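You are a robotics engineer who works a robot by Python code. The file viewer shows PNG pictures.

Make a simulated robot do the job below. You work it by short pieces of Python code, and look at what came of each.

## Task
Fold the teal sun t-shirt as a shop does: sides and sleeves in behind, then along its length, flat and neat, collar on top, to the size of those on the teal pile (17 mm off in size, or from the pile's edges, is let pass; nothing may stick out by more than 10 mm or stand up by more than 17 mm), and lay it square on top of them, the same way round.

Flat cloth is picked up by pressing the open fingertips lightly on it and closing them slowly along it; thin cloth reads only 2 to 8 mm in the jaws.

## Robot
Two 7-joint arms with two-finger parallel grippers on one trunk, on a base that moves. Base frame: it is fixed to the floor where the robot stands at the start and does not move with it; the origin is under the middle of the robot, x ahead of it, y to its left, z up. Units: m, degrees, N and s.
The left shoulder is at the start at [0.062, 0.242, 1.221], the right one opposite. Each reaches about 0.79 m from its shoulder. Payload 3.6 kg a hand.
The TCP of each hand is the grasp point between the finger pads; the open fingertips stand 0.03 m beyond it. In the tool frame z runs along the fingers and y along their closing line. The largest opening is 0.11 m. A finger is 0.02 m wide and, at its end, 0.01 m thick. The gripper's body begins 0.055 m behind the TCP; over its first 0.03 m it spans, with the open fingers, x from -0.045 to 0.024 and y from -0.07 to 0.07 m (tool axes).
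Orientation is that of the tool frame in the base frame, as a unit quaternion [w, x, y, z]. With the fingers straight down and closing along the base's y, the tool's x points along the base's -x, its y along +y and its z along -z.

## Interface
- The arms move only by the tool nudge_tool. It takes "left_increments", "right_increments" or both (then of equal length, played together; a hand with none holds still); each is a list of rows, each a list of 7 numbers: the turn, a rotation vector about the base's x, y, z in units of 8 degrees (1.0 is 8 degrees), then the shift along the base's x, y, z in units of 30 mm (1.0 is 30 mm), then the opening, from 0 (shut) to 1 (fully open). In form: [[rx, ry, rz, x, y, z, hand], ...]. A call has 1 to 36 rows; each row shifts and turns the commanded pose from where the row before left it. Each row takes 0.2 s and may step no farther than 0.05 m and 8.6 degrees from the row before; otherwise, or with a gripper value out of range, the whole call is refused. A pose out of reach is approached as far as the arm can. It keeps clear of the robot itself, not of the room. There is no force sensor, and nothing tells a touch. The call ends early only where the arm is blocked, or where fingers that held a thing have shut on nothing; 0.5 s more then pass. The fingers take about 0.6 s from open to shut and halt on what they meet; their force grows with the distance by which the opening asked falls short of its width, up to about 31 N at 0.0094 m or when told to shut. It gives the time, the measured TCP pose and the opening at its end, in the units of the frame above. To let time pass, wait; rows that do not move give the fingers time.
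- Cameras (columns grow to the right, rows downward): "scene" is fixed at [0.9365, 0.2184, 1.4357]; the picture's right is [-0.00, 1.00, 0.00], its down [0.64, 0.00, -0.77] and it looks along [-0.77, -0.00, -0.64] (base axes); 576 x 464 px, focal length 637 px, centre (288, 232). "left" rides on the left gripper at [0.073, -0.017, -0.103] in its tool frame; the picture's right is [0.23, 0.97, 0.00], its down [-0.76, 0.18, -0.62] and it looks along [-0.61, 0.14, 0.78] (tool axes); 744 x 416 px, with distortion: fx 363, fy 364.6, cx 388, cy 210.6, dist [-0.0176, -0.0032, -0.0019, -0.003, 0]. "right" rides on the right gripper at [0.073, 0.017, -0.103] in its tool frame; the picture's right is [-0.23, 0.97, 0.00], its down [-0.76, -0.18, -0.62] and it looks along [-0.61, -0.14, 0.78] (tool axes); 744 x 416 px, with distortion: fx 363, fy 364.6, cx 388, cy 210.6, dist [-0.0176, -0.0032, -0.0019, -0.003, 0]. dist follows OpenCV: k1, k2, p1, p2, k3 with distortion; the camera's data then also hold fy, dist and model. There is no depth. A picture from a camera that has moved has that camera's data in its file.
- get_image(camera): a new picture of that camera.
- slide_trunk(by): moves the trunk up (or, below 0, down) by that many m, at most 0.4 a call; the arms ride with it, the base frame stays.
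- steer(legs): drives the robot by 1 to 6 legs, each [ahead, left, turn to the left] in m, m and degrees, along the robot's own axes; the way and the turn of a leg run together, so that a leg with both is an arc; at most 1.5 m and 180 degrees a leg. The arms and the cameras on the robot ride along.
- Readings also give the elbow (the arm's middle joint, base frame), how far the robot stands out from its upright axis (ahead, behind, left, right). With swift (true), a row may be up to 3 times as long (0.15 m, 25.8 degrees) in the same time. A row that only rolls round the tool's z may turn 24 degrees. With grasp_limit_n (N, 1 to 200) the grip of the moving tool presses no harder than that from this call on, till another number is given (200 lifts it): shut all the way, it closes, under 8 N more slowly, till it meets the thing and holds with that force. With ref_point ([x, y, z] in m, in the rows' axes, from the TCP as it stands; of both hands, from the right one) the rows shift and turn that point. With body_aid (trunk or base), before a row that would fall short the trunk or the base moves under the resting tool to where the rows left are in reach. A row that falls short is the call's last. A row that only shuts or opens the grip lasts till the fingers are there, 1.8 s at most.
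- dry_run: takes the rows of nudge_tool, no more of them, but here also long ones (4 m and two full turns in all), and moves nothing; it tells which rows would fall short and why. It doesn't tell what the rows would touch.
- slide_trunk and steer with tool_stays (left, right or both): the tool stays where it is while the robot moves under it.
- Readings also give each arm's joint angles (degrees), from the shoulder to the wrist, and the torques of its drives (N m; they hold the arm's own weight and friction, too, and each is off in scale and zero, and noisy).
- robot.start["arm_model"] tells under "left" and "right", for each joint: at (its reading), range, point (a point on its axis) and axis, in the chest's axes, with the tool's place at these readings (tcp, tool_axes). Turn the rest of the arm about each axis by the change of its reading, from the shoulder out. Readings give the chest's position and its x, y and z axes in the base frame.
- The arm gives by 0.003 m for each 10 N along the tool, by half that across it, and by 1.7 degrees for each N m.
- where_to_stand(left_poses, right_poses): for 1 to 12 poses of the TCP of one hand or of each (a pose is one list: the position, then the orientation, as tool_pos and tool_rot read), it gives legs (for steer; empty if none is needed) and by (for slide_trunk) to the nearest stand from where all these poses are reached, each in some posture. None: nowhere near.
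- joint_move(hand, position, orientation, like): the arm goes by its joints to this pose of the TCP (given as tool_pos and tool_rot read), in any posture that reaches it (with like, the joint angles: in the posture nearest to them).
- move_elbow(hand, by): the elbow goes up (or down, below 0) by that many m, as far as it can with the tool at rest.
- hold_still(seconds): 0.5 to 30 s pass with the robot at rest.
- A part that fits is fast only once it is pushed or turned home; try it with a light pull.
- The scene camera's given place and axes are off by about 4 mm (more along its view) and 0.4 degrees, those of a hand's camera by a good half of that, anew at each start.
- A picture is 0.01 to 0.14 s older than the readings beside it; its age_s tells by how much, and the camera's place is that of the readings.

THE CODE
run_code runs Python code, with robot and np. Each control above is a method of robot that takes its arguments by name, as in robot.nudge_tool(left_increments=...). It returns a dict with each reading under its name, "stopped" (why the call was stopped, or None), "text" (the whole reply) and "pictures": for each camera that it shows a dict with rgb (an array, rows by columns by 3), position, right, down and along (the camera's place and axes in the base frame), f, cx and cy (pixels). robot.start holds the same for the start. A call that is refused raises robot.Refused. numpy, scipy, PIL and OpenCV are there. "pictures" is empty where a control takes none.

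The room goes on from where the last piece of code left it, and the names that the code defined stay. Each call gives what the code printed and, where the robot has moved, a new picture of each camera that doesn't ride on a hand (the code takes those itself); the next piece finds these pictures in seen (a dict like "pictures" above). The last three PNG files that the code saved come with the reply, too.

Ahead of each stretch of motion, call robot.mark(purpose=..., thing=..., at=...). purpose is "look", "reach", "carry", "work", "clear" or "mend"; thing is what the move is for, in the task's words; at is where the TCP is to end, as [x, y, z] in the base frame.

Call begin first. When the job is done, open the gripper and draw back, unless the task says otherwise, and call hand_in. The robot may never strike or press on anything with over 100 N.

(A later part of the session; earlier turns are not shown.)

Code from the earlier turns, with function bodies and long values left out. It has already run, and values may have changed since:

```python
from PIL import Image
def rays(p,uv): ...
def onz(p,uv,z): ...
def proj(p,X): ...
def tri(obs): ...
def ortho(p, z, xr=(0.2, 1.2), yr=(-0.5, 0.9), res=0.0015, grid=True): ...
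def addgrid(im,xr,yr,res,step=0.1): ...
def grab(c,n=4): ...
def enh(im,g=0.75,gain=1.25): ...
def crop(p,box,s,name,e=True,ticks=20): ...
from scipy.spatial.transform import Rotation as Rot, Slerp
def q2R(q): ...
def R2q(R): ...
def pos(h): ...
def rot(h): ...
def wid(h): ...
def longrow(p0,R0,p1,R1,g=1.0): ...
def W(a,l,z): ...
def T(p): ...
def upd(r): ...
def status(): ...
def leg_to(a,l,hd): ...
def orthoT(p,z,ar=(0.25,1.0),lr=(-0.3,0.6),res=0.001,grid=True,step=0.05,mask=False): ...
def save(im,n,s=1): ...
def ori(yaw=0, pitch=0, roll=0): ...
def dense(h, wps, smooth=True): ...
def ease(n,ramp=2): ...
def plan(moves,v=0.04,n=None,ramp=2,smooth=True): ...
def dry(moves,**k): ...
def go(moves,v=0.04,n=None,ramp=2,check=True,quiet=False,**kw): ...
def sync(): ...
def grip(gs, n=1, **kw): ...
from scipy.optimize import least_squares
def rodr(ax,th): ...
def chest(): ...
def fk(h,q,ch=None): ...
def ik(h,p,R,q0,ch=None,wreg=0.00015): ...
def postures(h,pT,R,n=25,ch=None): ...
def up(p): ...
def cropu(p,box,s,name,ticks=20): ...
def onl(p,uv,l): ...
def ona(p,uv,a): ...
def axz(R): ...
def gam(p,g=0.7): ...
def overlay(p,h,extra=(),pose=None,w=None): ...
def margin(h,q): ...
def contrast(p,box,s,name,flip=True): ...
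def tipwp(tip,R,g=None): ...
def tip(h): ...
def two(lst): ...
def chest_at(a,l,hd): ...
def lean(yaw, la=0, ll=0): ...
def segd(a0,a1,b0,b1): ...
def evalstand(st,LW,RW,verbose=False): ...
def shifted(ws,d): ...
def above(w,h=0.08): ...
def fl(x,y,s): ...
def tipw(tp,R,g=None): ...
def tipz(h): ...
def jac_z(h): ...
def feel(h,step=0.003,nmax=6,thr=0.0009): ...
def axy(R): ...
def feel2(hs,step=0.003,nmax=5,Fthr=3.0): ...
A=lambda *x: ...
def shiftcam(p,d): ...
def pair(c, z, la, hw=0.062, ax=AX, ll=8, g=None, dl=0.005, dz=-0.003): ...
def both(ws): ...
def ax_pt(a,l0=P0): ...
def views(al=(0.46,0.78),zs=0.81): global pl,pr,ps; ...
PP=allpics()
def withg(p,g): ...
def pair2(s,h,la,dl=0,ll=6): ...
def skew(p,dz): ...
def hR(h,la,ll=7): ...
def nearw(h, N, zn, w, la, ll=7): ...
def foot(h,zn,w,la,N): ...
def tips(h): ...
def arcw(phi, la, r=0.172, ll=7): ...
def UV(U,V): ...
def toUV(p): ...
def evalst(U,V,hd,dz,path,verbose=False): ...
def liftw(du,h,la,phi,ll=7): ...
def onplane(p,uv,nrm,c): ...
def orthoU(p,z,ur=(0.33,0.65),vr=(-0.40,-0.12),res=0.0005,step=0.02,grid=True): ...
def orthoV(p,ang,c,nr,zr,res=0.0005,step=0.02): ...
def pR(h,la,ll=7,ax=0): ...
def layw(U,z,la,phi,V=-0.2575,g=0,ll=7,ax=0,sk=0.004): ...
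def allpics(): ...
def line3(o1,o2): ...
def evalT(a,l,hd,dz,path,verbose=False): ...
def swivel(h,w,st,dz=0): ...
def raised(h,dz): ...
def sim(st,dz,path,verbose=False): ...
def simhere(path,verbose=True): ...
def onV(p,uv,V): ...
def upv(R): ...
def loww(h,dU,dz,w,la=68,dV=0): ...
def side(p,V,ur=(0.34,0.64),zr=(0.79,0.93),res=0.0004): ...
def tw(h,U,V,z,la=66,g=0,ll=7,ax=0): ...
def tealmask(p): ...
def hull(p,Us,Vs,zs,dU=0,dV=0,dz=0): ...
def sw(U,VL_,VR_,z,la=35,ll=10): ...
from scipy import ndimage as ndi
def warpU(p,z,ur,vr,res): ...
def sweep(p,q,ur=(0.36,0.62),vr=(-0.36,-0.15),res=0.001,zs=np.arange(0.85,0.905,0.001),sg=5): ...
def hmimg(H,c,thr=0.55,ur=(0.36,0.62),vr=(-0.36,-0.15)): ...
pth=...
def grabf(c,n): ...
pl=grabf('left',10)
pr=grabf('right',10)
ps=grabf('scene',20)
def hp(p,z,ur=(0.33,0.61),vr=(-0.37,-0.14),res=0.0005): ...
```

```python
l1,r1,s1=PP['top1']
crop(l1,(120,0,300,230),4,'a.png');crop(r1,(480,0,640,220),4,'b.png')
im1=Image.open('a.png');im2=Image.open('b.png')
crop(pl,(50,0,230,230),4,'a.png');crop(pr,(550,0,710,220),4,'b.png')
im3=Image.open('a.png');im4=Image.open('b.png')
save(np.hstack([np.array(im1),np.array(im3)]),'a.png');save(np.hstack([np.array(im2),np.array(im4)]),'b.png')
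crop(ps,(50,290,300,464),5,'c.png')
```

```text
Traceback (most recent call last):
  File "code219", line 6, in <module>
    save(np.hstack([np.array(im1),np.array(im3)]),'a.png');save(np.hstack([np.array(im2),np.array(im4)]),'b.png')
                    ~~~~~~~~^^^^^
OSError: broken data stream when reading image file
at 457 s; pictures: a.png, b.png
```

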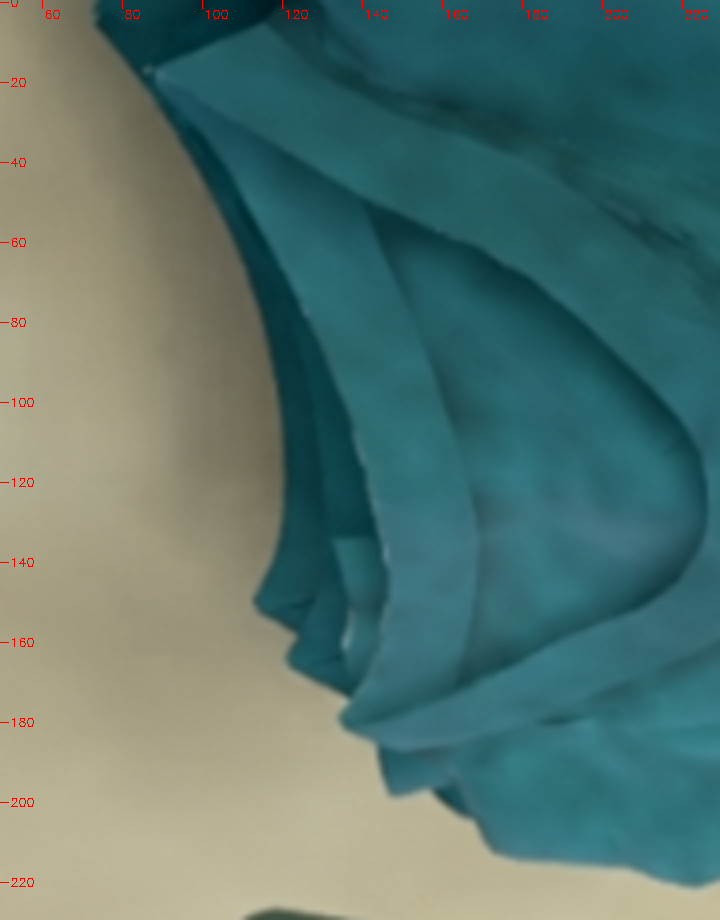

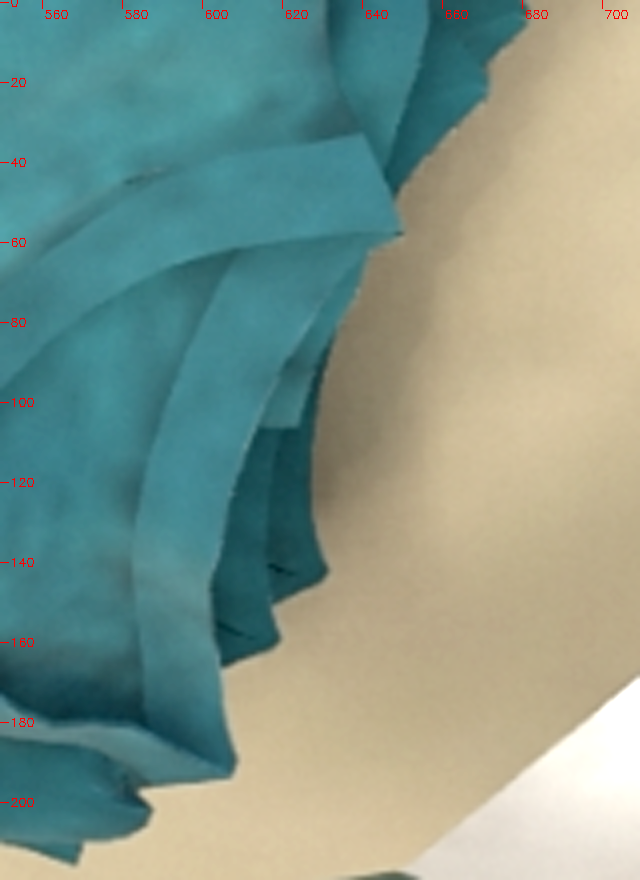

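```python
sh=(*UV(0.006,0.0055),-0.004)
plc=shiftcam(pl,sh);l1c=shiftcam(l1,sh)
def tr(nm,obs):
    X,e=tri([(p,A(*uv)) for p,uv in obs]);print(nm,toUV(T(X)).round(4),np.round(e,0).tolist());return toUV(T(X))[0]
print('now')
tr('pile L a',[(plc,(73.5,5)),(pr,(631.5,142.5))]);tr('pile L b',[(plc,(86,17)),(pr,(619.5,160))])
tr('pile R a',[(plc,(113,150)),(pr,(681,5))]);tr('pile R b',[(plc,(121,164)),(pr,(671,23))])
for nm,a,b,c in [('neckL',(89,18),(608,192),(168,303.5)),('neckR',(134,179),(650,57.5),(89,341.5)),('flap',(133,134),(624,106),None),('r0',(322,125),(440,130),(175,379)),('r-1',(325,150),(430,101),(158,393)),('r-2',(351,156),(411,70),(151,415)),('r1',(334,93),(435,150),(197,376)),('r2',(350,63),(427,153),(215,383)),('r-6',(411,118),(350,110),(190,448))]:
    tr(nm+' LR',[(plc,a),(pr,b)])
    if c: tr(nm+' RS',[(pr,b),(ps,c)]);tr(nm+' LS',[(plc,a),(ps,c)])
crop(l1,(120,0,300,230),4,'a.png');crop(r1,(480,0,640,220),4,'b.png');crop(ps,(50,290,300,464),5,'c.png')
```

```text
now
pile L a [[ 0.3445 -0.2059  0.8158]] [[9.0, 0.0], [6.0, 1.0]]
pile L b [[ 0.3511 -0.2042  0.8359]] [[9.0, 0.0], [6.0, 1.0]]
pile R a [[ 0.3395 -0.3054  0.819 ]] [[8.0, -1.0], [10.0, 0.0]]
pile R b [[ 0.3442 -0.3035  0.8383]] [[8.0, -1.0], [10.0, 1.0]]
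neckL LR [[ 0.3553 -0.1944  0.8612]] [[9.0, 0.0], [5.0, 1.0]]
neckL RS [[ 0.3574 -0.1965  0.8687]] [[2.0, 6.0], [-1.0, 4.0]]
neckL LS [[ 0.3523 -0.192   0.8678]] [[-0.0, 0.0], [0.0, 0.0]]
neckR LR [[ 0.3524 -0.2966  0.8638]] [[8.0, -1.0], [9.0, 1.0]]
neckR RS [[ 0.3565 -0.2986  0.8744]] [[1.0, 7.0], [-2.0, 3.0]]
neckR LS [[ 0.3483 -0.2938  0.8677]] [[-0.0, 0.0], [0.0, 0.0]]
flap LR [[ 0.3588 -0.2643  0.8592]] [[7.0, -1.0], [7.0, 1.0]]
r0 LR [[ 0.4722 -0.2528  0.8818]] [[4.0, 1.0], [4.0, -0.0]]
r0 RS [[ 0.472  -0.2526  0.8878]] [[1.0, 5.0], [-2.0, 3.0]]
r0 LS [[ 0.4679 -0.249   0.8854]] [[0.0, -0.0], [-0.0, -0.0]]
r-1 LR [[ 0.4769 -0.2759  0.8814]] [[3.0, 1.0], [4.0, -0.0]]
r-1 RS [[ 0.4762 -0.2755  0.8877]] [[1.0, 5.0], [-2.0, 3.0]]
r-1 LS [[ 0.4725 -0.2716  0.8853]] [[0.0, -0.0], [-0.0, -0.0]]
r-2 LR [[ 0.499  -0.2914  0.8713]] [[-4.0, -1.0], [-5.0, 1.0]]
r-2 RS [[ 0.49   -0.293   0.8805]] [[1.0, 6.0], [-2.0, 3.0]]
r-2 LS [[ 0.4939 -0.2867  0.8833]] [[-3.0, 5.0], [5.0, 1.0]]
r1 LR [[ 0.4804 -0.2305  0.8778]] [[5.0, 1.0], [4.0, -0.0]]
r1 RS [[ 0.4805 -0.231   0.8841]] [[1.0, 4.0], [-1.0, 3.0]]
r1 LS [[ 0.4758 -0.2273  0.8809]] [[0.0, -0.0], [-0.0, -0.0]]
r2 LR [[ 0.4949 -0.2155  0.8652]] [[4.0, 1.0], [4.0, -1.0]]
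r2 RS [[ 0.4934 -0.2179  0.8741]] [[1.0, 4.0], [-2.0, 3.0]]
r2 LS [[ 0.4887 -0.2127  0.8701]] [[-0.0, 1.0], [0.0, 0.0]]
r-6 LR [[ 0.5541 -0.2589  0.8733]] [[3.0, 1.0], [3.0, -1.0]]
r-6 RS [[ 0.5455 -0.2741  0.8874]] [[-2.0, -7.0], [3.0, -5.0]]
r-6 LS [[ 0.5464 -0.2677  0.8724]] [[-8.0, 10.0], [11.0, 0.0]]
at 457 s; pictures: a.png, b.png, c.png
```

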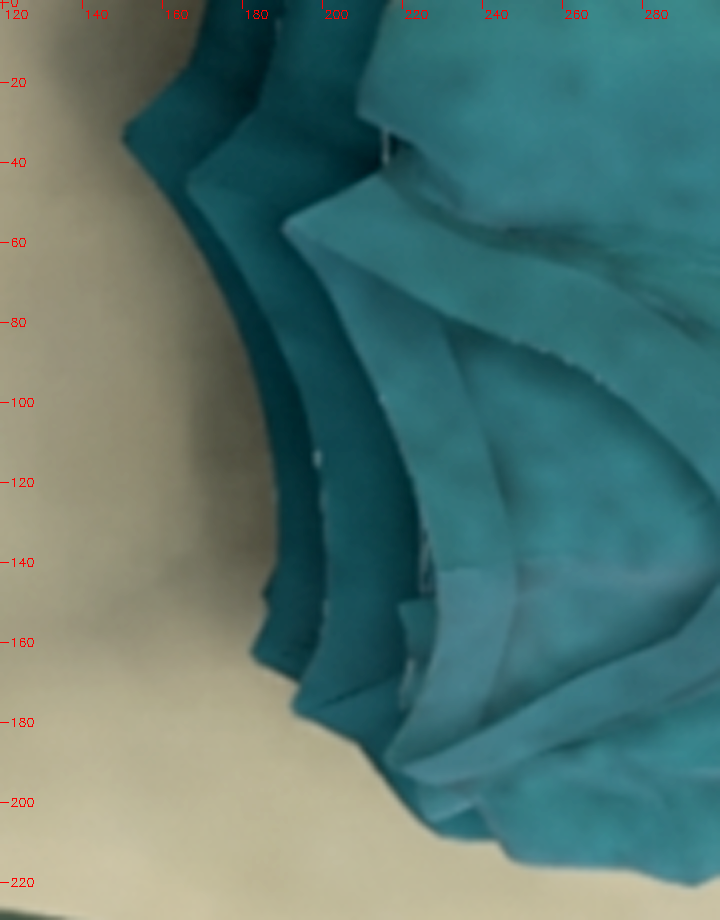

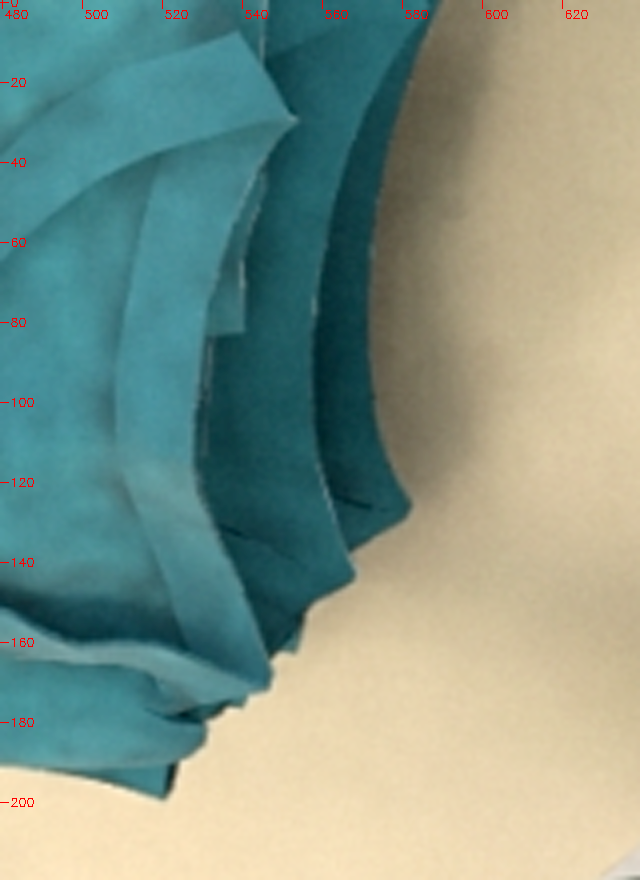

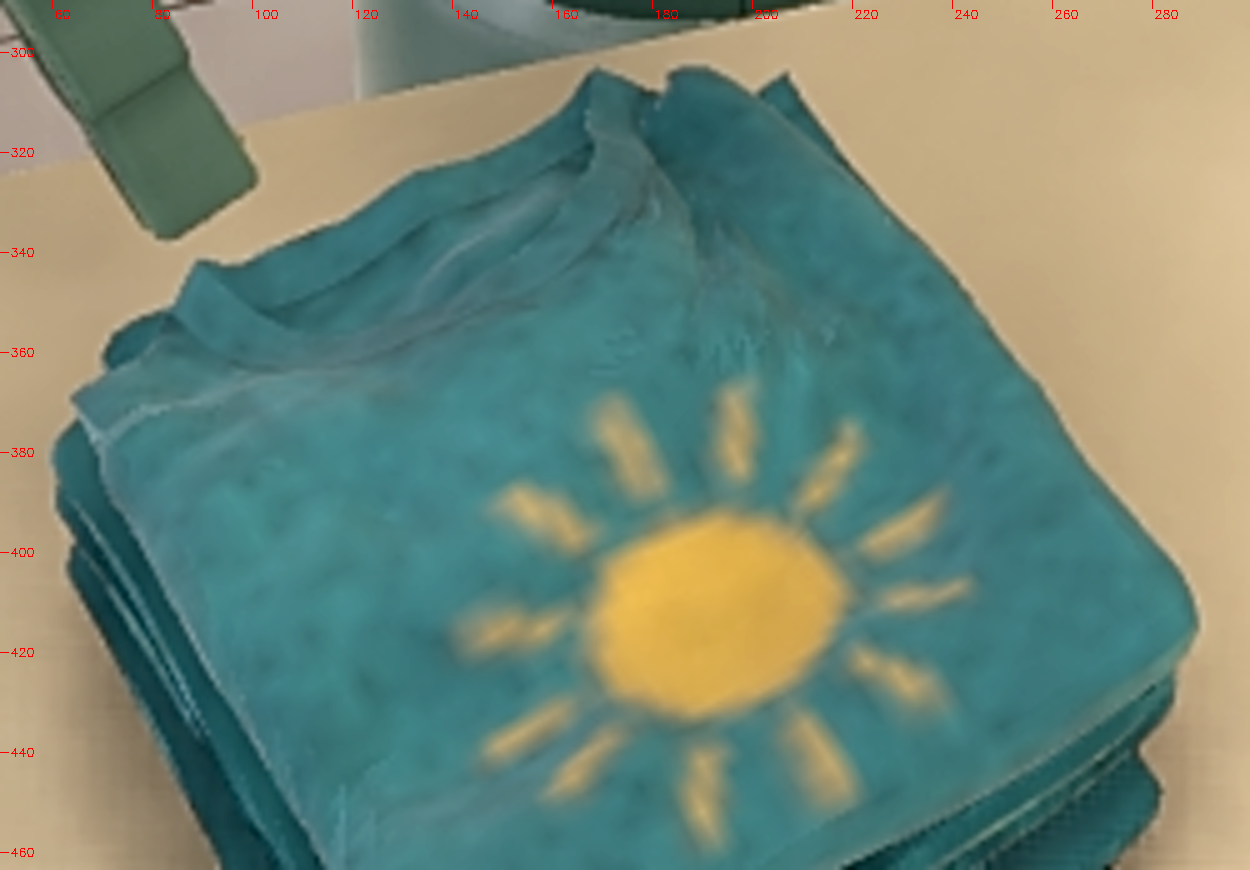

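```python
def adj(p,x):
    q=dict(p);R=Rot.from_rotvec(x[3:6]);q['position']=np.array(p['position'])+x[:3]
    for k in('right','down','along'): q[k]=R.apply(np.array(p[k]))
    return q
def ba(cams,tracks,sig):
    # cams: list of pictures; tracks: list of {cam index: uv}; sig: per cam (m,deg)
    X0=np.array([tri([(cams[i],A(*uv)) for i,uv in t.items()])[0] for t in tracks]);nc=len(cams)
    sg=np.concatenate([[s[0]]*3+[np.radians(s[1])]*3 for s in sig])
    def f(x):
        cs=[adj(c,x[6*i:6*i+6]*sg[6*i:6*i+6]) for i,c in enumerate(cams)];X=X0+x[6*nc:].reshape(-1,3)*0.001
        return np.r_[np.concatenate([(proj(cs[i],X[j])[0][0]-uv)/0.8 for j,t in enumerate(tracks) for i,uv in t.items()]),x[:6*nc]]
    s=least_squares(f,np.zeros(6*nc+3*len(tracks)),loss='soft_l1');x=s.x
    return [adj(c,x[6*i:6*i+6]*sg[6*i:6*i+6]) for i,c in enumerate(cams)],toUV(T(X0+x[6*nc:].reshape(-1,3)*0.001)),f(x)
tk=[{0:(73.5,5),1:(631.5,142.5)},{0:(86,17),1:(619.5,160)},{0:(113,150),1:(681,5)},{0:(121,164),1:(671,23)},{0:(89,18),1:(608,192),2:(168.5,303.5)},{0:(134,179),1:(650,57.5),2:(89.5,341.5)},{0:(133,134),1:(624,106)},
{0:(322,125),1:(440,130),2:(175,379)},{0:(325,150),1:(430,101),2:(158,393)},{0:(334,93),1:(435,150),2:(197,376)},{0:(350,63),1:(427,153),2:(215,383)},{1:(411,70),2:(151,415)},{1:(390,57),2:(155,437)},{1:(360,69),2:(166,442)},{0:(378,58),2:(230,395)},{0:(402,74),2:(234,408)},{0:(413,97),2:(228,425)},{1:(347,88),2:(190,448)},{1:(569,215),2:(207,304)}]
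cs,X,res=ba([plc,pr,ps],tk,[(0.004,0.5),(0.004,0.5),(0.002,0.2)]);print(X.round(4));print(np.abs(res[:-18]).max(),np.sqrt((res[:-18]**2).mean()))
def sweepN(cams,ur=(0.33,0.59),vr=(-0.36,-0.15),res=0.001,zs=np.arange(0.855,0.905,0.001),sg=5):
    C=[]
    for z in zs:
        Wp=[warpU(p,z,ur,vr,res) for p in cams];cc=[];ww=[]
        for i in range(len(cams)):
            for j in range(i):
                (a,ma),(b,mb)=Wp[i],Wp[j];m=(ma&mb).astype(np.float32)
                G=lambda x,s:ndi.gaussian_filter(x*m,s)/(ndi.gaussian_filter(m,s)+1e-4)
                a=np.tanh((G(a,0.9)-G(a,3.5))/0.02);b=np.tanh((G(b,0.9)-G(b,3.5))/0.02)
                cc.append(m*G(a*b,sg)/np.sqrt(G(a*a,sg)*G(b*b,sg)+1e-12));ww.append(m)
        C.append(np.sum(cc,0)/(np.sum(ww,0)+0.5))
    C=np.array(C);return zs[C.argmax(0)],C.max(0)
H,c=sweepN(cs);PP['H3']=(H,c)
save(hmimg(H,c,0.25,(0.33,0.59)),'o.png',1.3)
print(np.percentile(H[c>0.3],[10,50,90,98]));print(np.where(c>0.25,np.round((H-0.8)*1000),0)[10:-10:15,20:-10:15].astype(int))
```

```text
[[ 0.3434 -0.2043  0.8214]
 [ 0.35   -0.2026  0.8411]
 [ 0.3385 -0.3026  0.8232]
 [ 0.3433 -0.3007  0.8422]
 [ 0.3542 -0.1929  0.8663]
 [ 0.3514 -0.2939  0.8674]
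 [ 0.3576 -0.2618  0.8633]
 [ 0.4701 -0.2496  0.8847]
 [ 0.4747 -0.2725  0.8841]
 [ 0.4781 -0.2277  0.8808]
 [ 0.4917 -0.2129  0.8691]
 [ 0.4885 -0.2903  0.8759]
 [ 0.5072 -0.2964  0.868 ]
 [ 0.5266 -0.2937  0.8801]
 [ 0.5128 -0.2093  0.8681]
 [ 0.532  -0.2177  0.8742]
 [ 0.546  -0.2351  0.8769]
 [ 0.5452 -0.2777  0.8782]
 [ 0.3767 -0.1519  0.8571]]
1.779366385319463 0.43204559445790164
[0.865 0.877 0.888 0.896]
[[  0   0   0   0   0   0   0   0   0   0   0   0]
 [  0  82   0   0  63   0  63  63   0   0   0   0]
 [ 69  82  74  78  78  78  77  79  80   0   0   0]
 [ 68  82   0   0  77  76  76  78  81  80   0   0]
 [  0  79 103  69  70  73  78  77  89  78   0  80]
 [ 79  77  67  67  67  67  71  71  69  67  68   0]
 [ 78  73  71  71  69  73  77  75  75  75  92  82]
 [ 74  73   0  73  83  81  79  86   0   0  82  80]
 [ 74  74   0  86  89  89  89  88  86  85  85  85]
 [ 73  72   0  95  89  89  90  87  86  85  85  86]
 [ 72  74   0  82  88  89  90  84  87  87  87  99]
 [ 70  72   0  85  86  85   0  80   0  83  83   0]
 [ 68  69  71  80  82  85  77  74  74  71   0   0]
 [ 69  69  70  77  69  71  68  65  66  66  71   0]
 [  0  68  69  64  79  85  67  64  66  65  65 100]
 [  0   0   0   0   0  63  60  58   0  76  70   0]]
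at 457 s; pictures: o.png
```

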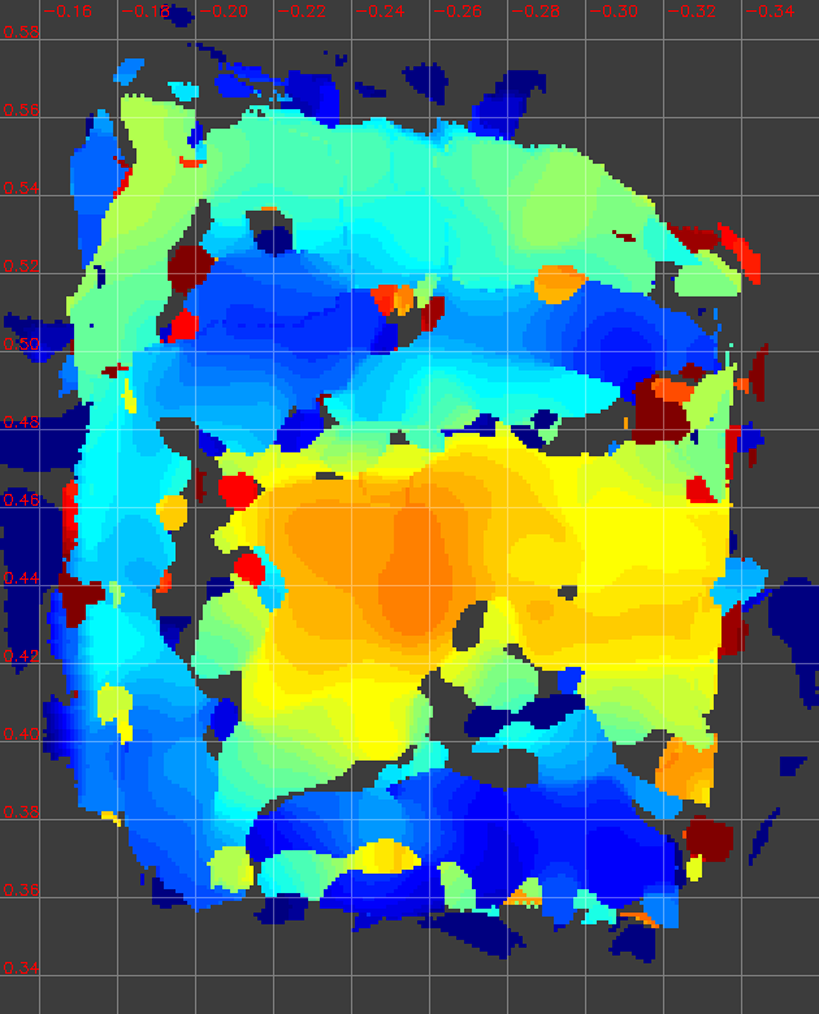

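```python
def pat(z,la=12,g=0.13,ll=10,dU=0,VL_=-0.2415,VR_=-0.316): return tw('left',0.436+dU,VL_,z+0.004,la,g,ll),tw('right',0.446+dU,VR_,z,la,g,ll)
down=[pat(0.925,15),pat(0.9),pat(0.885),pat(0.8655)]
upp=[pat(0.885),pat(0.905),pat(0.935,17,0.05,9,VL_=-0.225),(tw('left',0.44,-0.197,0.99,28),tw('right',0.44,-0.318,0.986,28))]
simhere(down+upp)
robot.mark(purpose='work',thing='pat the teal sun t-shirt flat',at=W(*down[-1][0][0]).tolist())
go(both(down),v=0.018,ramp=3)
print(toUV(tipz('left')),toUV(tipz('right')))
pl=grab('left',2);pr=grab('right',2);ps=grab('scene',2)
save(np.vstack([enh(pl['rgb']),enh(pr['rgb'])]),'h.png',1.3)
```

```text
[  77.   -0.  -68.   69.   83. -112.   34.] [  99.   20. -105.   63.  124.  -72.  -60.] [ 0.246 -0.326  1.192] [np.float64(0.0), np.float64(0.0)]
[  75.   -1.  -67.   66.   82. -108.   30.] [  96.   17. -105.   57.  126.  -74.  -62.] [ 0.251 -0.31   1.177] [np.float64(0.0), np.float64(0.0)]
[  74.   -1.  -68.   65.   80. -106.   29.] [  95.   17. -105.   56.  125.  -72.  -63.] [ 0.252 -0.307  1.169] [np.float64(0.0), np.float64(0.0)]
[  72.   -1.  -69.   63.   78. -102.   27.] [  92.   16. -105.   54.  124.  -71.  -65.] [ 0.252 -0.303  1.157] [np.float64(0.0), np.float64(0.0)]
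[  74.   -1.  -68.   65.   80. -106.   29.] [  95.   16. -105.   56.  125.  -72.  -63.] [ 0.252 -0.307  1.169] [np.float64(0.0), np.float64(0.0)]
[  75.   -1.  -67.   66.   83. -109.   30.] [  97.   17. -105.   58.  126.  -74.  -62.] [ 0.251 -0.311  1.18 ] [np.float64(0.0), np.float64(0.0)]
[  78.    3.  -69.   75.   86. -116.   39.] [ 100.   22. -105.   67.  121.  -70.  -58.] [ 0.242 -0.334  1.199] [np.float64(0.0), np.float64(0.0)]
[  83.    7.  -74.   87.   90. -128.   52.] [ 105.   31. -104.   84.  108.  -61.  -50.] [ 0.218 -0.377  1.223] [np.float64(0.0), np.float64(0.0)]
dry 11 rows: every row is in reach
left err mm [-0.8 -0.3  0.3] deg 0.2
right err mm [-0.7 -0.4  0.9] deg 0.2
left T [ 0.4858 -0.0626  0.8987] w 0.0143 z [ 0.26 -0.09 -0.96] y [0.91 0.36 0.21] q [71.6, -1.1, -67.7, 64.0, 77.3, -103.4, 27.3] elb [0.29 0.2  1.06]
right T [ 0.5263 -0.138   0.8953] w 0.014 z [ 0.13  0.24 -0.96] y [-0.91 -0.36 -0.21] q [93.5, 16.1, -106.5, 55.3, 124.9, -69.9, -64.9] elb [ 0.25 -0.3   1.16]
base [-0.084  0.04 ] -6.8 chest [-0.035  0.033  1.196] trunk [-0.31, 0.454] stopped None t 459.3
[[ 0.43519872 -0.24158298  0.8698256 ]] [[ 0.4452884  -0.31607379  0.86642704]]
at 459 s; pictures: scene, h.png
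```

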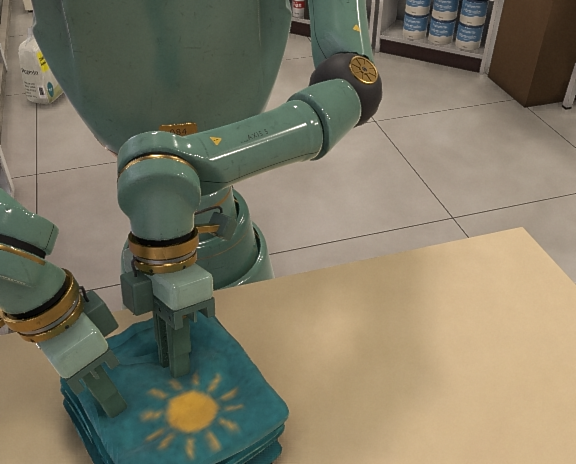

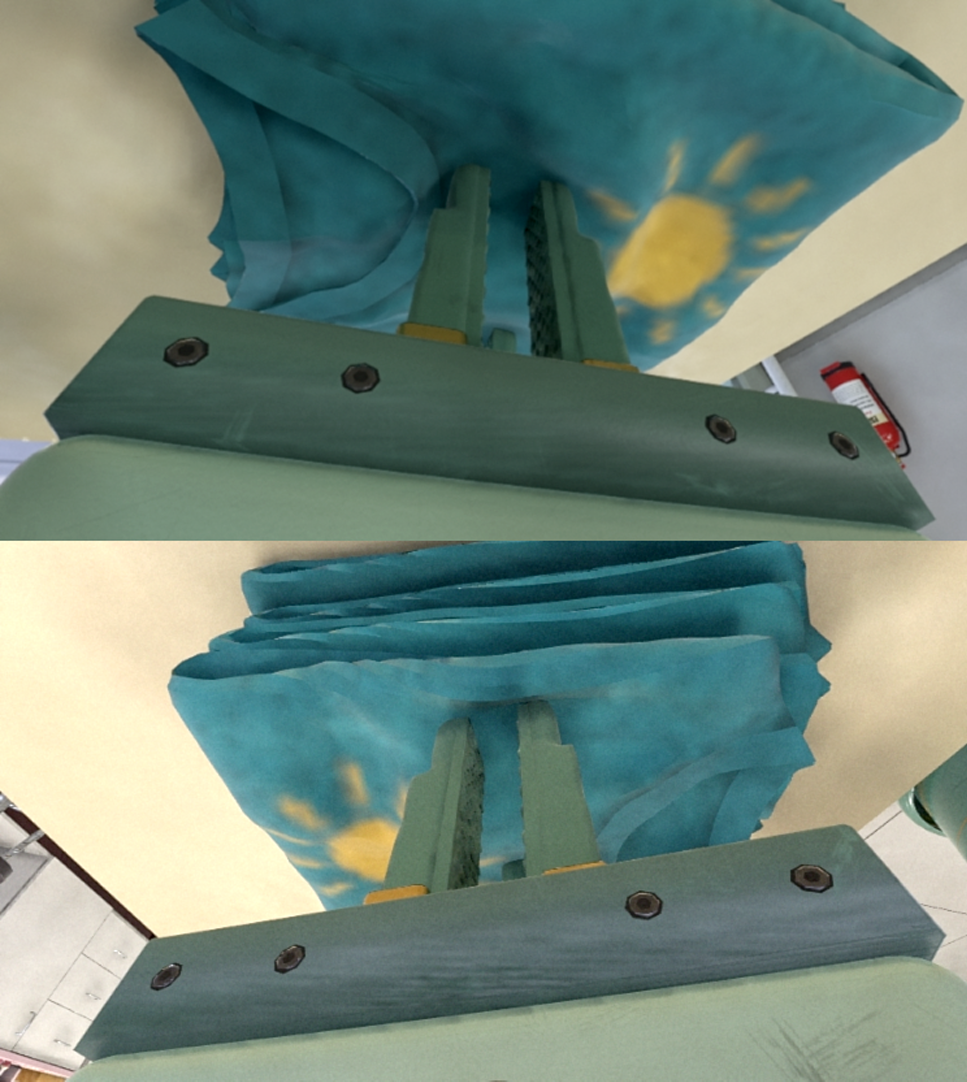

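```python
PP['pat']=(pl,pr,ps)
robot.mark(purpose='clear',thing='teal sun t-shirt on the pile',at=W(*upp[-1][0][0]).tolist())
go(both(upp),v=0.02,ramp=3)
pl=grabf('left',8);pr=grabf('right',8);ps=grabf('scene',16);PP['top4']=(pl,pr,ps)
crop(pl,(60,0,480,240),3,'a.png');crop(pr,(290,0,690,240),3,'b.png');crop(ps,(50,290,300,464),5,'c.png')
```

```text
dry 10 rows: every row is in reach
left err mm [-0.9 -0.1  0. ] deg 0.3
right err mm [-0.6 -0.5  0.2] deg 0.2
left T [ 0.4663 -0.0239  1.0163] w 0.0 z [ 0.48  0.06 -0.87] y [0.82 0.32 0.47] q [81.5, 6.1, -71.1, 87.8, 89.7, -130.7, 52.9] elb [0.31 0.24 1.11]
right T [ 0.5137 -0.1436  1.0125] w 0.0 z [ 0.39  0.28 -0.88] y [-0.82 -0.32 -0.47] q [107.8, 30.5, -107.6, 84.4, 109.9, -58.4, -50.2] elb [ 0.22 -0.38  1.23]
base [-0.084  0.04 ] -6.8 chest [-0.035  0.033  1.196] trunk [-0.31, 0.454] stopped None t 461.7
at 462 s; pictures: scene, a.png, b.png, c.png
```

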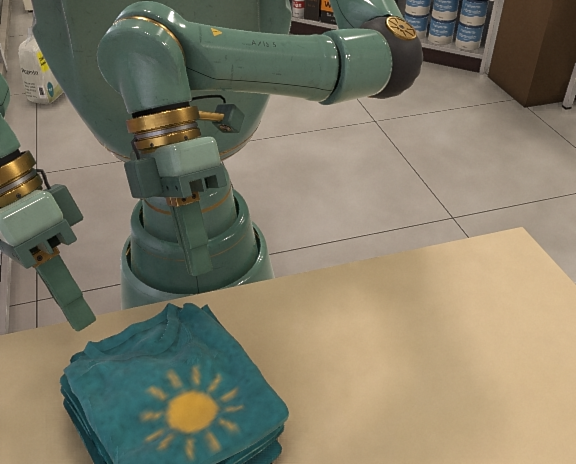

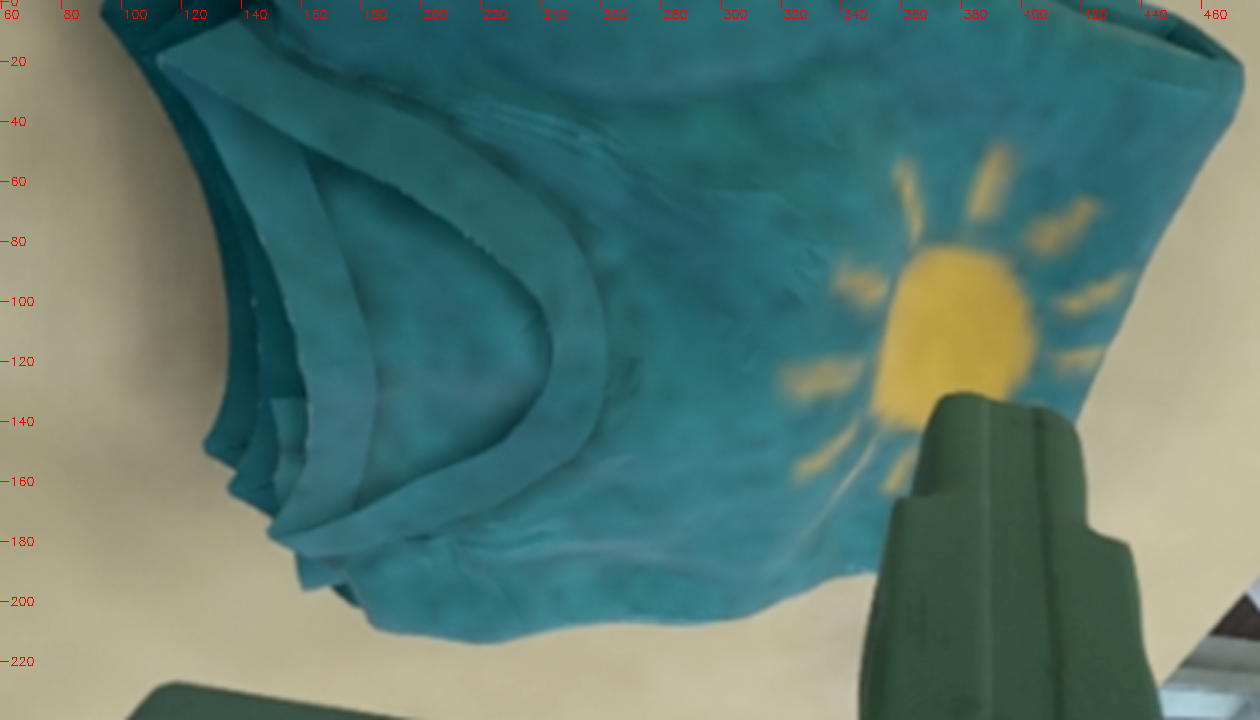

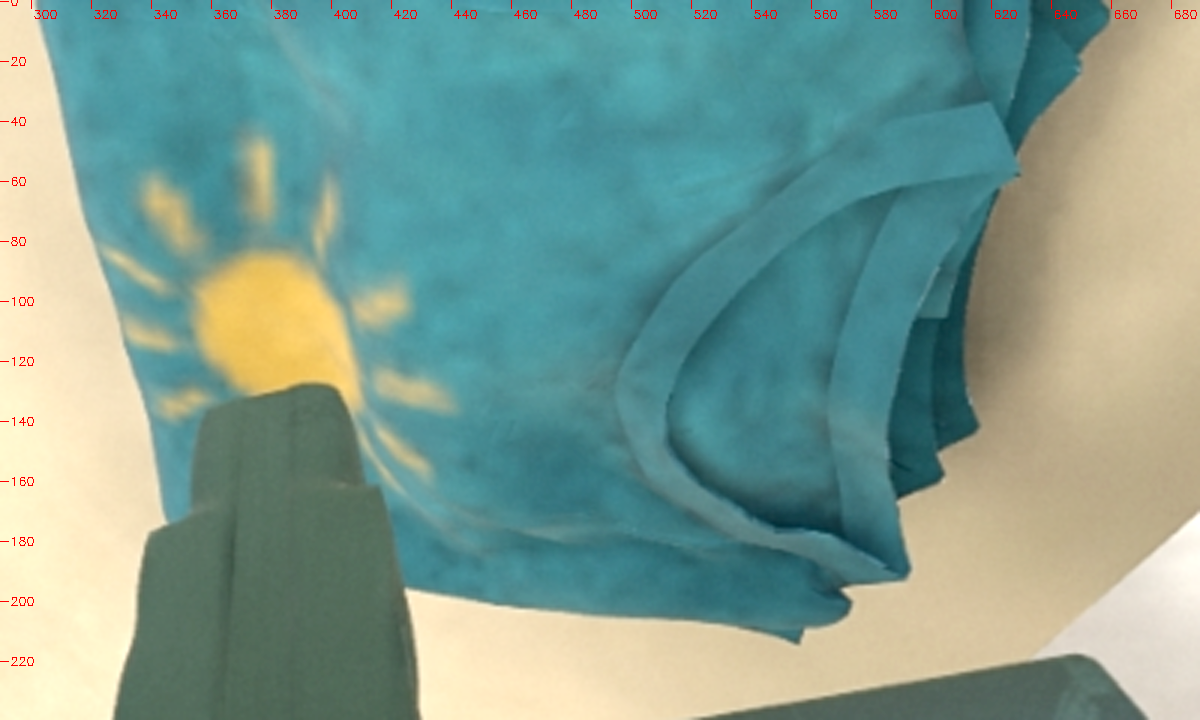

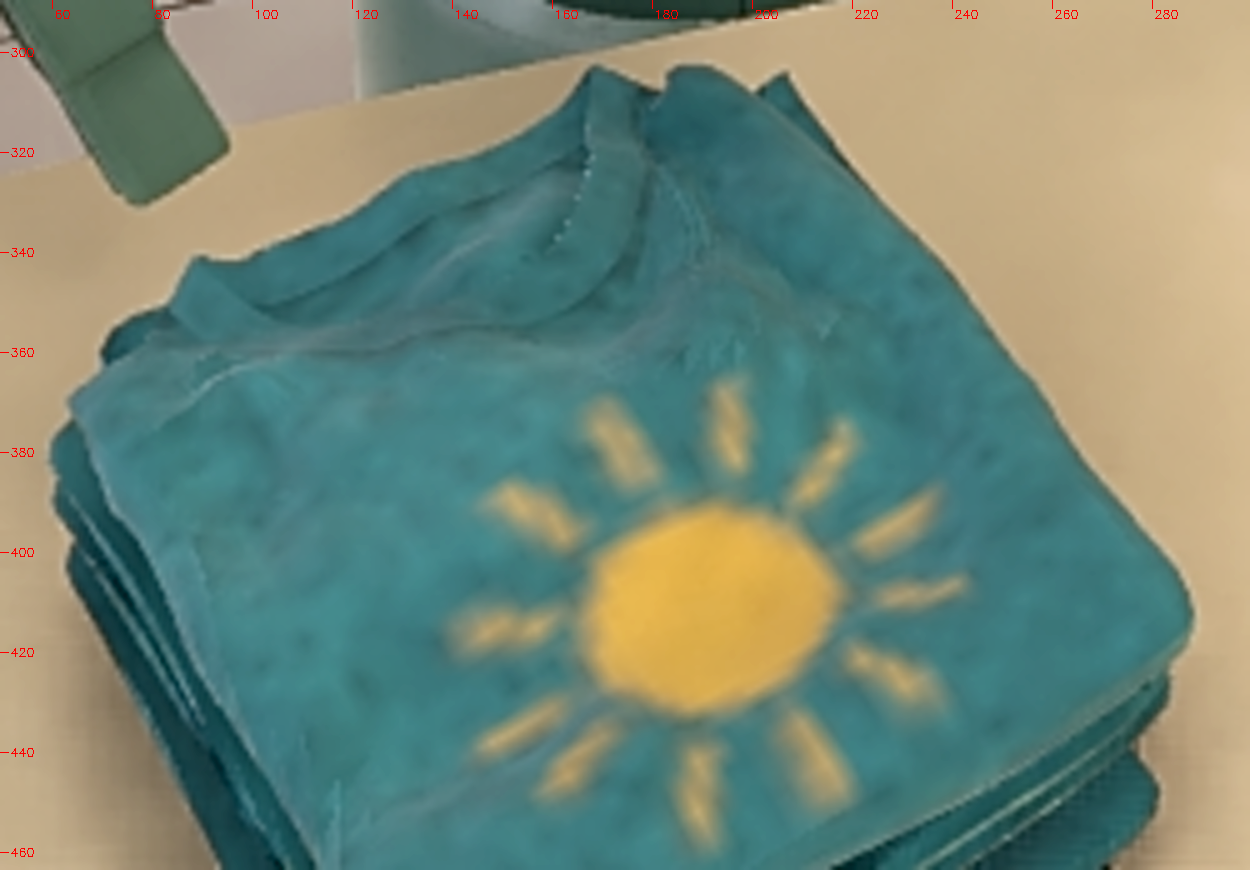

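```python
plc=shiftcam(pl,sh)
tk=[{0:(93,4),1:(616,142)},{0:(127,148),1:(659,5)},{0:(135,163),1:(650,22)},{0:(112,19),1:(593,191),2:(168.3,302.8)},{0:(148,177),1:(629.5,57.5),2:(88.5,340.7)},{0:(150,133),1:(606,105)},
{0:(333,126),1:(427,130),2:(173.5,378.5)},{0:(335,150),1:(416,101),2:(156.5,393)},{0:(346,94),1:(424,150),2:(195,375)},{0:(362,65),1:(416,153),2:(214,383)},{1:(398,71),2:(150,415)},{1:(375,58),2:(154,436)},{1:(346,70),2:(165,441)},{0:(389,60),2:(229,394)},{0:(413,75),2:(233,408)},{0:(423,98),1:(350,134),2:(228,425)},{1:(335,89),2:(189,448)},{1:(556,214),2:(207,304)}]
cs,X,res=ba([plc,pr,ps],tk,[(0.004,0.5),(0.004,0.5),(0.002,0.2)]);print(X.round(4));print(np.abs(res[:-18]).max(),np.sqrt((res[:-18]**2).mean()))
H,c=sweepN(cs);PP['H4']=(H,c);PP['cs4']=cs
save(np.hstack([hmimg(*PP['H3'],0.25,(0.33,0.59)),hmimg(H,c,0.25,(0.33,0.59))]),'o.png',1.1)
print(np.percentile(H[c>0.3],[10,50,90,98]));print(np.where(c>0.25,np.round((H-0.8)*1000),0)[10:-10:10,20:-10:10].astype(int))
```

```text
[[ 0.3428 -0.204   0.8228]
 [ 0.338  -0.3027  0.8241]
 [ 0.3423 -0.3014  0.8435]
 [ 0.3535 -0.1932  0.8681]
 [ 0.35   -0.2939  0.8686]
 [ 0.3568 -0.2622  0.8645]
 [ 0.4683 -0.2507  0.886 ]
 [ 0.4732 -0.2735  0.885 ]
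 [ 0.4761 -0.2286  0.8821]
 [ 0.4904 -0.2141  0.8702]
 [ 0.4866 -0.2906  0.8761]
 [ 0.5061 -0.2975  0.87  ]
 [ 0.5253 -0.2947  0.8817]
 [ 0.5111 -0.21    0.8699]
 [ 0.5313 -0.2184  0.8752]
 [ 0.5456 -0.2355  0.8785]
 [ 0.5439 -0.2784  0.8786]
 [ 0.3765 -0.1521  0.8584]]
1.379617522390788 0.42558922829032547
[0.867 0.876 0.886 0.895]
[[  0  62   0   0   0   0   0   0   0   0   0   0   0   0   0   0   0   0]
 [  0  72   0   0  67   0  65   0   0  59   0  58   0   0   0   0   0   0]
 [  0   0   0   0  79  77  64   0   0  63   0  65   0   0   0   0   0   0]
 [  0  94  83  82  83  79  79  79  78  77  79  79  79   0   0   0   0   0]
 [ 69  95  83  82  79  78  79  79  78  78  79  80  82  82  82   0   0   0]
 [ 68  96  82   0  75  60  77  76  77  77  78  79  83  82  81  80   0   0]
 [  0  60  80 104  70  71  71  74  75  76  78  79  80  80  80  76  82  85]
 [  0  80  79  71  70  69  69  71  96  99  74  74  88  70  71   0  58  83]
 [ 79  80  78  71  70  70  70  68  63  74  74  74  72  69  68  70  70   0]
 [ 78  78  71  71  72  71  72  77  78  80  77  77  76  76   0   0  83   0]
 [  0  76  73  73  73  72  82  79  77  80  83  78  79  79   0 105  83   0]
 [104  75  74 102  82  84  84  84   0  87  88  87   0  70   0  80  79  90]
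 [ 95  75  75 102  84  86  87  87  87  88  88  87  86  84  83  81  82  72]
 [ 74  76  75   0  84  85  86   0  87  88  88  86  85  76  58  81  81   0]
 [ 67  76  75  75  77   0   0   0  83  87  87  85  84  56  80  88  78  72]
 [  0  78  75  75  76  74  74  75  79  83  85  83  83  82  75  75  76   0]
 [ 72  77  73  73  75  74  74  76  79  83  83  80  80  78  76  75  76   0]
 [ 69  73  72  72  74  74  79  79  80   0  81  79  78  78  76  76  77   0]
 [ 68  70  70  72  61  61  79  79   0  60  75  77  77  78  77  76   0   0]
 [  0  70  70  59  59  77  77   0  74  69   0   0   0   0   0  76  89   0]
 [ 70   0  70  70  74  67  69  71  72  69  66  67  67  80   0  73  66   0]
 [  0   0  70  70  83  78  79  70  87  68  66  65  67  67  67  67  66   0]
 [  0  55  55  69  70   0  79  67  88  82  79  64  69  78  66  70   0   0]
 [  0   0   0   0   0   0   0   0   0   0  59   0  61   0  56   0   0   0]]
at 462 s; pictures: o.png
```

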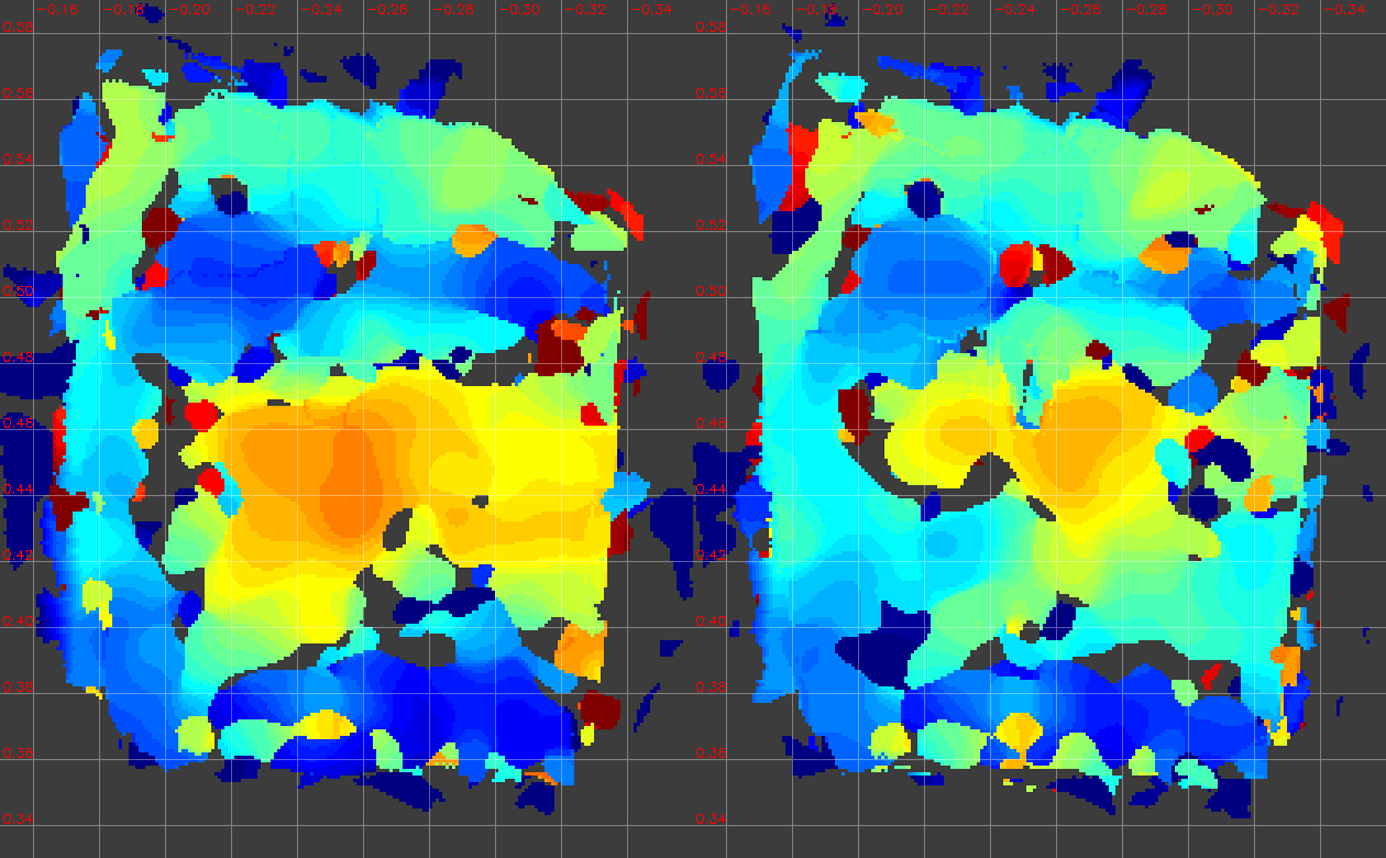

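```python
def rp(z,la=12,V=-0.26,U=0.47): return tw('right',U,V,z,la,0,7)
Lp=[tw('left',0.435,-0.175,0.995,28),tw('left',0.43,-0.158,1.0,28),tw('left',0.43,-0.152,1.001,28),tw('left',0.43,-0.15,1.002,28)]
Rp=[rp(0.945,20,-0.29,0.46),rp(0.905),rp(0.886),rp(0.8665)]
simhere(list(zip(Lp,Rp)))
robot.mark(purpose='work',thing='pat the teal sun t-shirt flat',at=W(*Rp[-1][0]).tolist())
go({'left':Lp,'right':Rp},v=0.02,ramp=3)
print(toUV(tipz('right')))
pr=grab('right',2);PP['pat2']=pr
Ru=[rp(0.886),rp(0.91),rp(0.95,20,-0.285,0.455),tw('right',0.43,-0.322,0.996,28)]
robot.mark(purpose='clear',thing='teal sun t-shirt on the pile',at=W(*Ru[-1][0]).tolist())
go({'right':Ru},v=0.022,ramp=3)
pl=grabf('left',8);pr=grabf('right',8);ps=grabf('scene',16);PP['top5']=(pl,pr,ps)
crop(pl,(80,20,500,260),3,'a.png');crop(pr,(270,0,670,240),3,'b.png');crop(ps,(50,290,300,464),5,'c.png')
```

```text
[  82.   10.  -72.   94.   94. -133.   57.] [ 103.   19. -108.   70.  117.  -65.  -52.] [ 0.247 -0.322  1.211] [np.float64(0.0), np.float64(0.0)]
[  83.   13.  -73.   99.   98. -135.   60.] [  98.    8. -107.   55.  124.  -73.  -54.] [ 0.264 -0.264  1.184] [np.float64(0.0), np.float64(0.0)]
[  83.   14.  -73.  100.   98. -135.   61.] [  96.    8. -108.   54.  123.  -72.  -56.] [ 0.264 -0.261  1.173] [np.float64(0.0), np.float64(0.0)]
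[  83.   14.  -73.  101.   99. -135.   61.] [  94.    7. -108.   52.  122.  -70.  -57.] [ 0.263 -0.257  1.161] [np.float64(0.0), np.float64(0.0)]
dry 11 rows: every row is in reach
left err mm [-0.9 -0.   0. ] deg 0.2
right err mm [-0.6 -0.3  0.2] deg 0.1
left T [0.4398 0.0163 1.0283] w 0.0 z [ 0.48  0.06 -0.87] y [0.82 0.32 0.47] q [83.2, 14.2, -73.0, 100.9, 98.7, -135.8, 61.9] elb [0.32 0.28 1.12]
right T [ 0.5276 -0.0756  0.8958] w 0.0 z [ 0.15  0.19 -0.97] y [-0.91 -0.36 -0.21] q [94.0, 7.0, -108.8, 52.2, 122.0, -69.3, -57.1] elb [ 0.26 -0.26  1.16]
base [-0.084  0.04 ] -6.8 chest [-0.035  0.033  1.197] trunk [-0.31, 0.454] stopped None t 464.3
[[ 0.469403   -0.25998496  0.86668448]]
dry 11 rows: every row is in reach
right err mm [-0.5 -0.1  0.4] deg 0.3
left T [0.44   0.0161 1.0281] w 0.0 z [ 0.48  0.06 -0.87] y [0.82 0.32 0.47] q [83.5, 14.3, -73.0, 101.0, 99.1, -136.0, 62.2] elb [0.32 0.28 1.12]
right T [ 0.506  -0.1506  1.0227] w 0.0 z [ 0.39  0.28 -0.88] y [-0.82 -0.32 -0.47] q [109.3, 32.5, -107.6, 86.9, 110.4, -59.5, -49.4] elb [ 0.21 -0.38  1.24]
base [-0.084  0.04 ] -6.8 chest [-0.034  0.033  1.195] trunk [-0.31, 0.454] stopped None t 466.8
at 467 s; pictures: scene, a.png, b.png, c.png
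```

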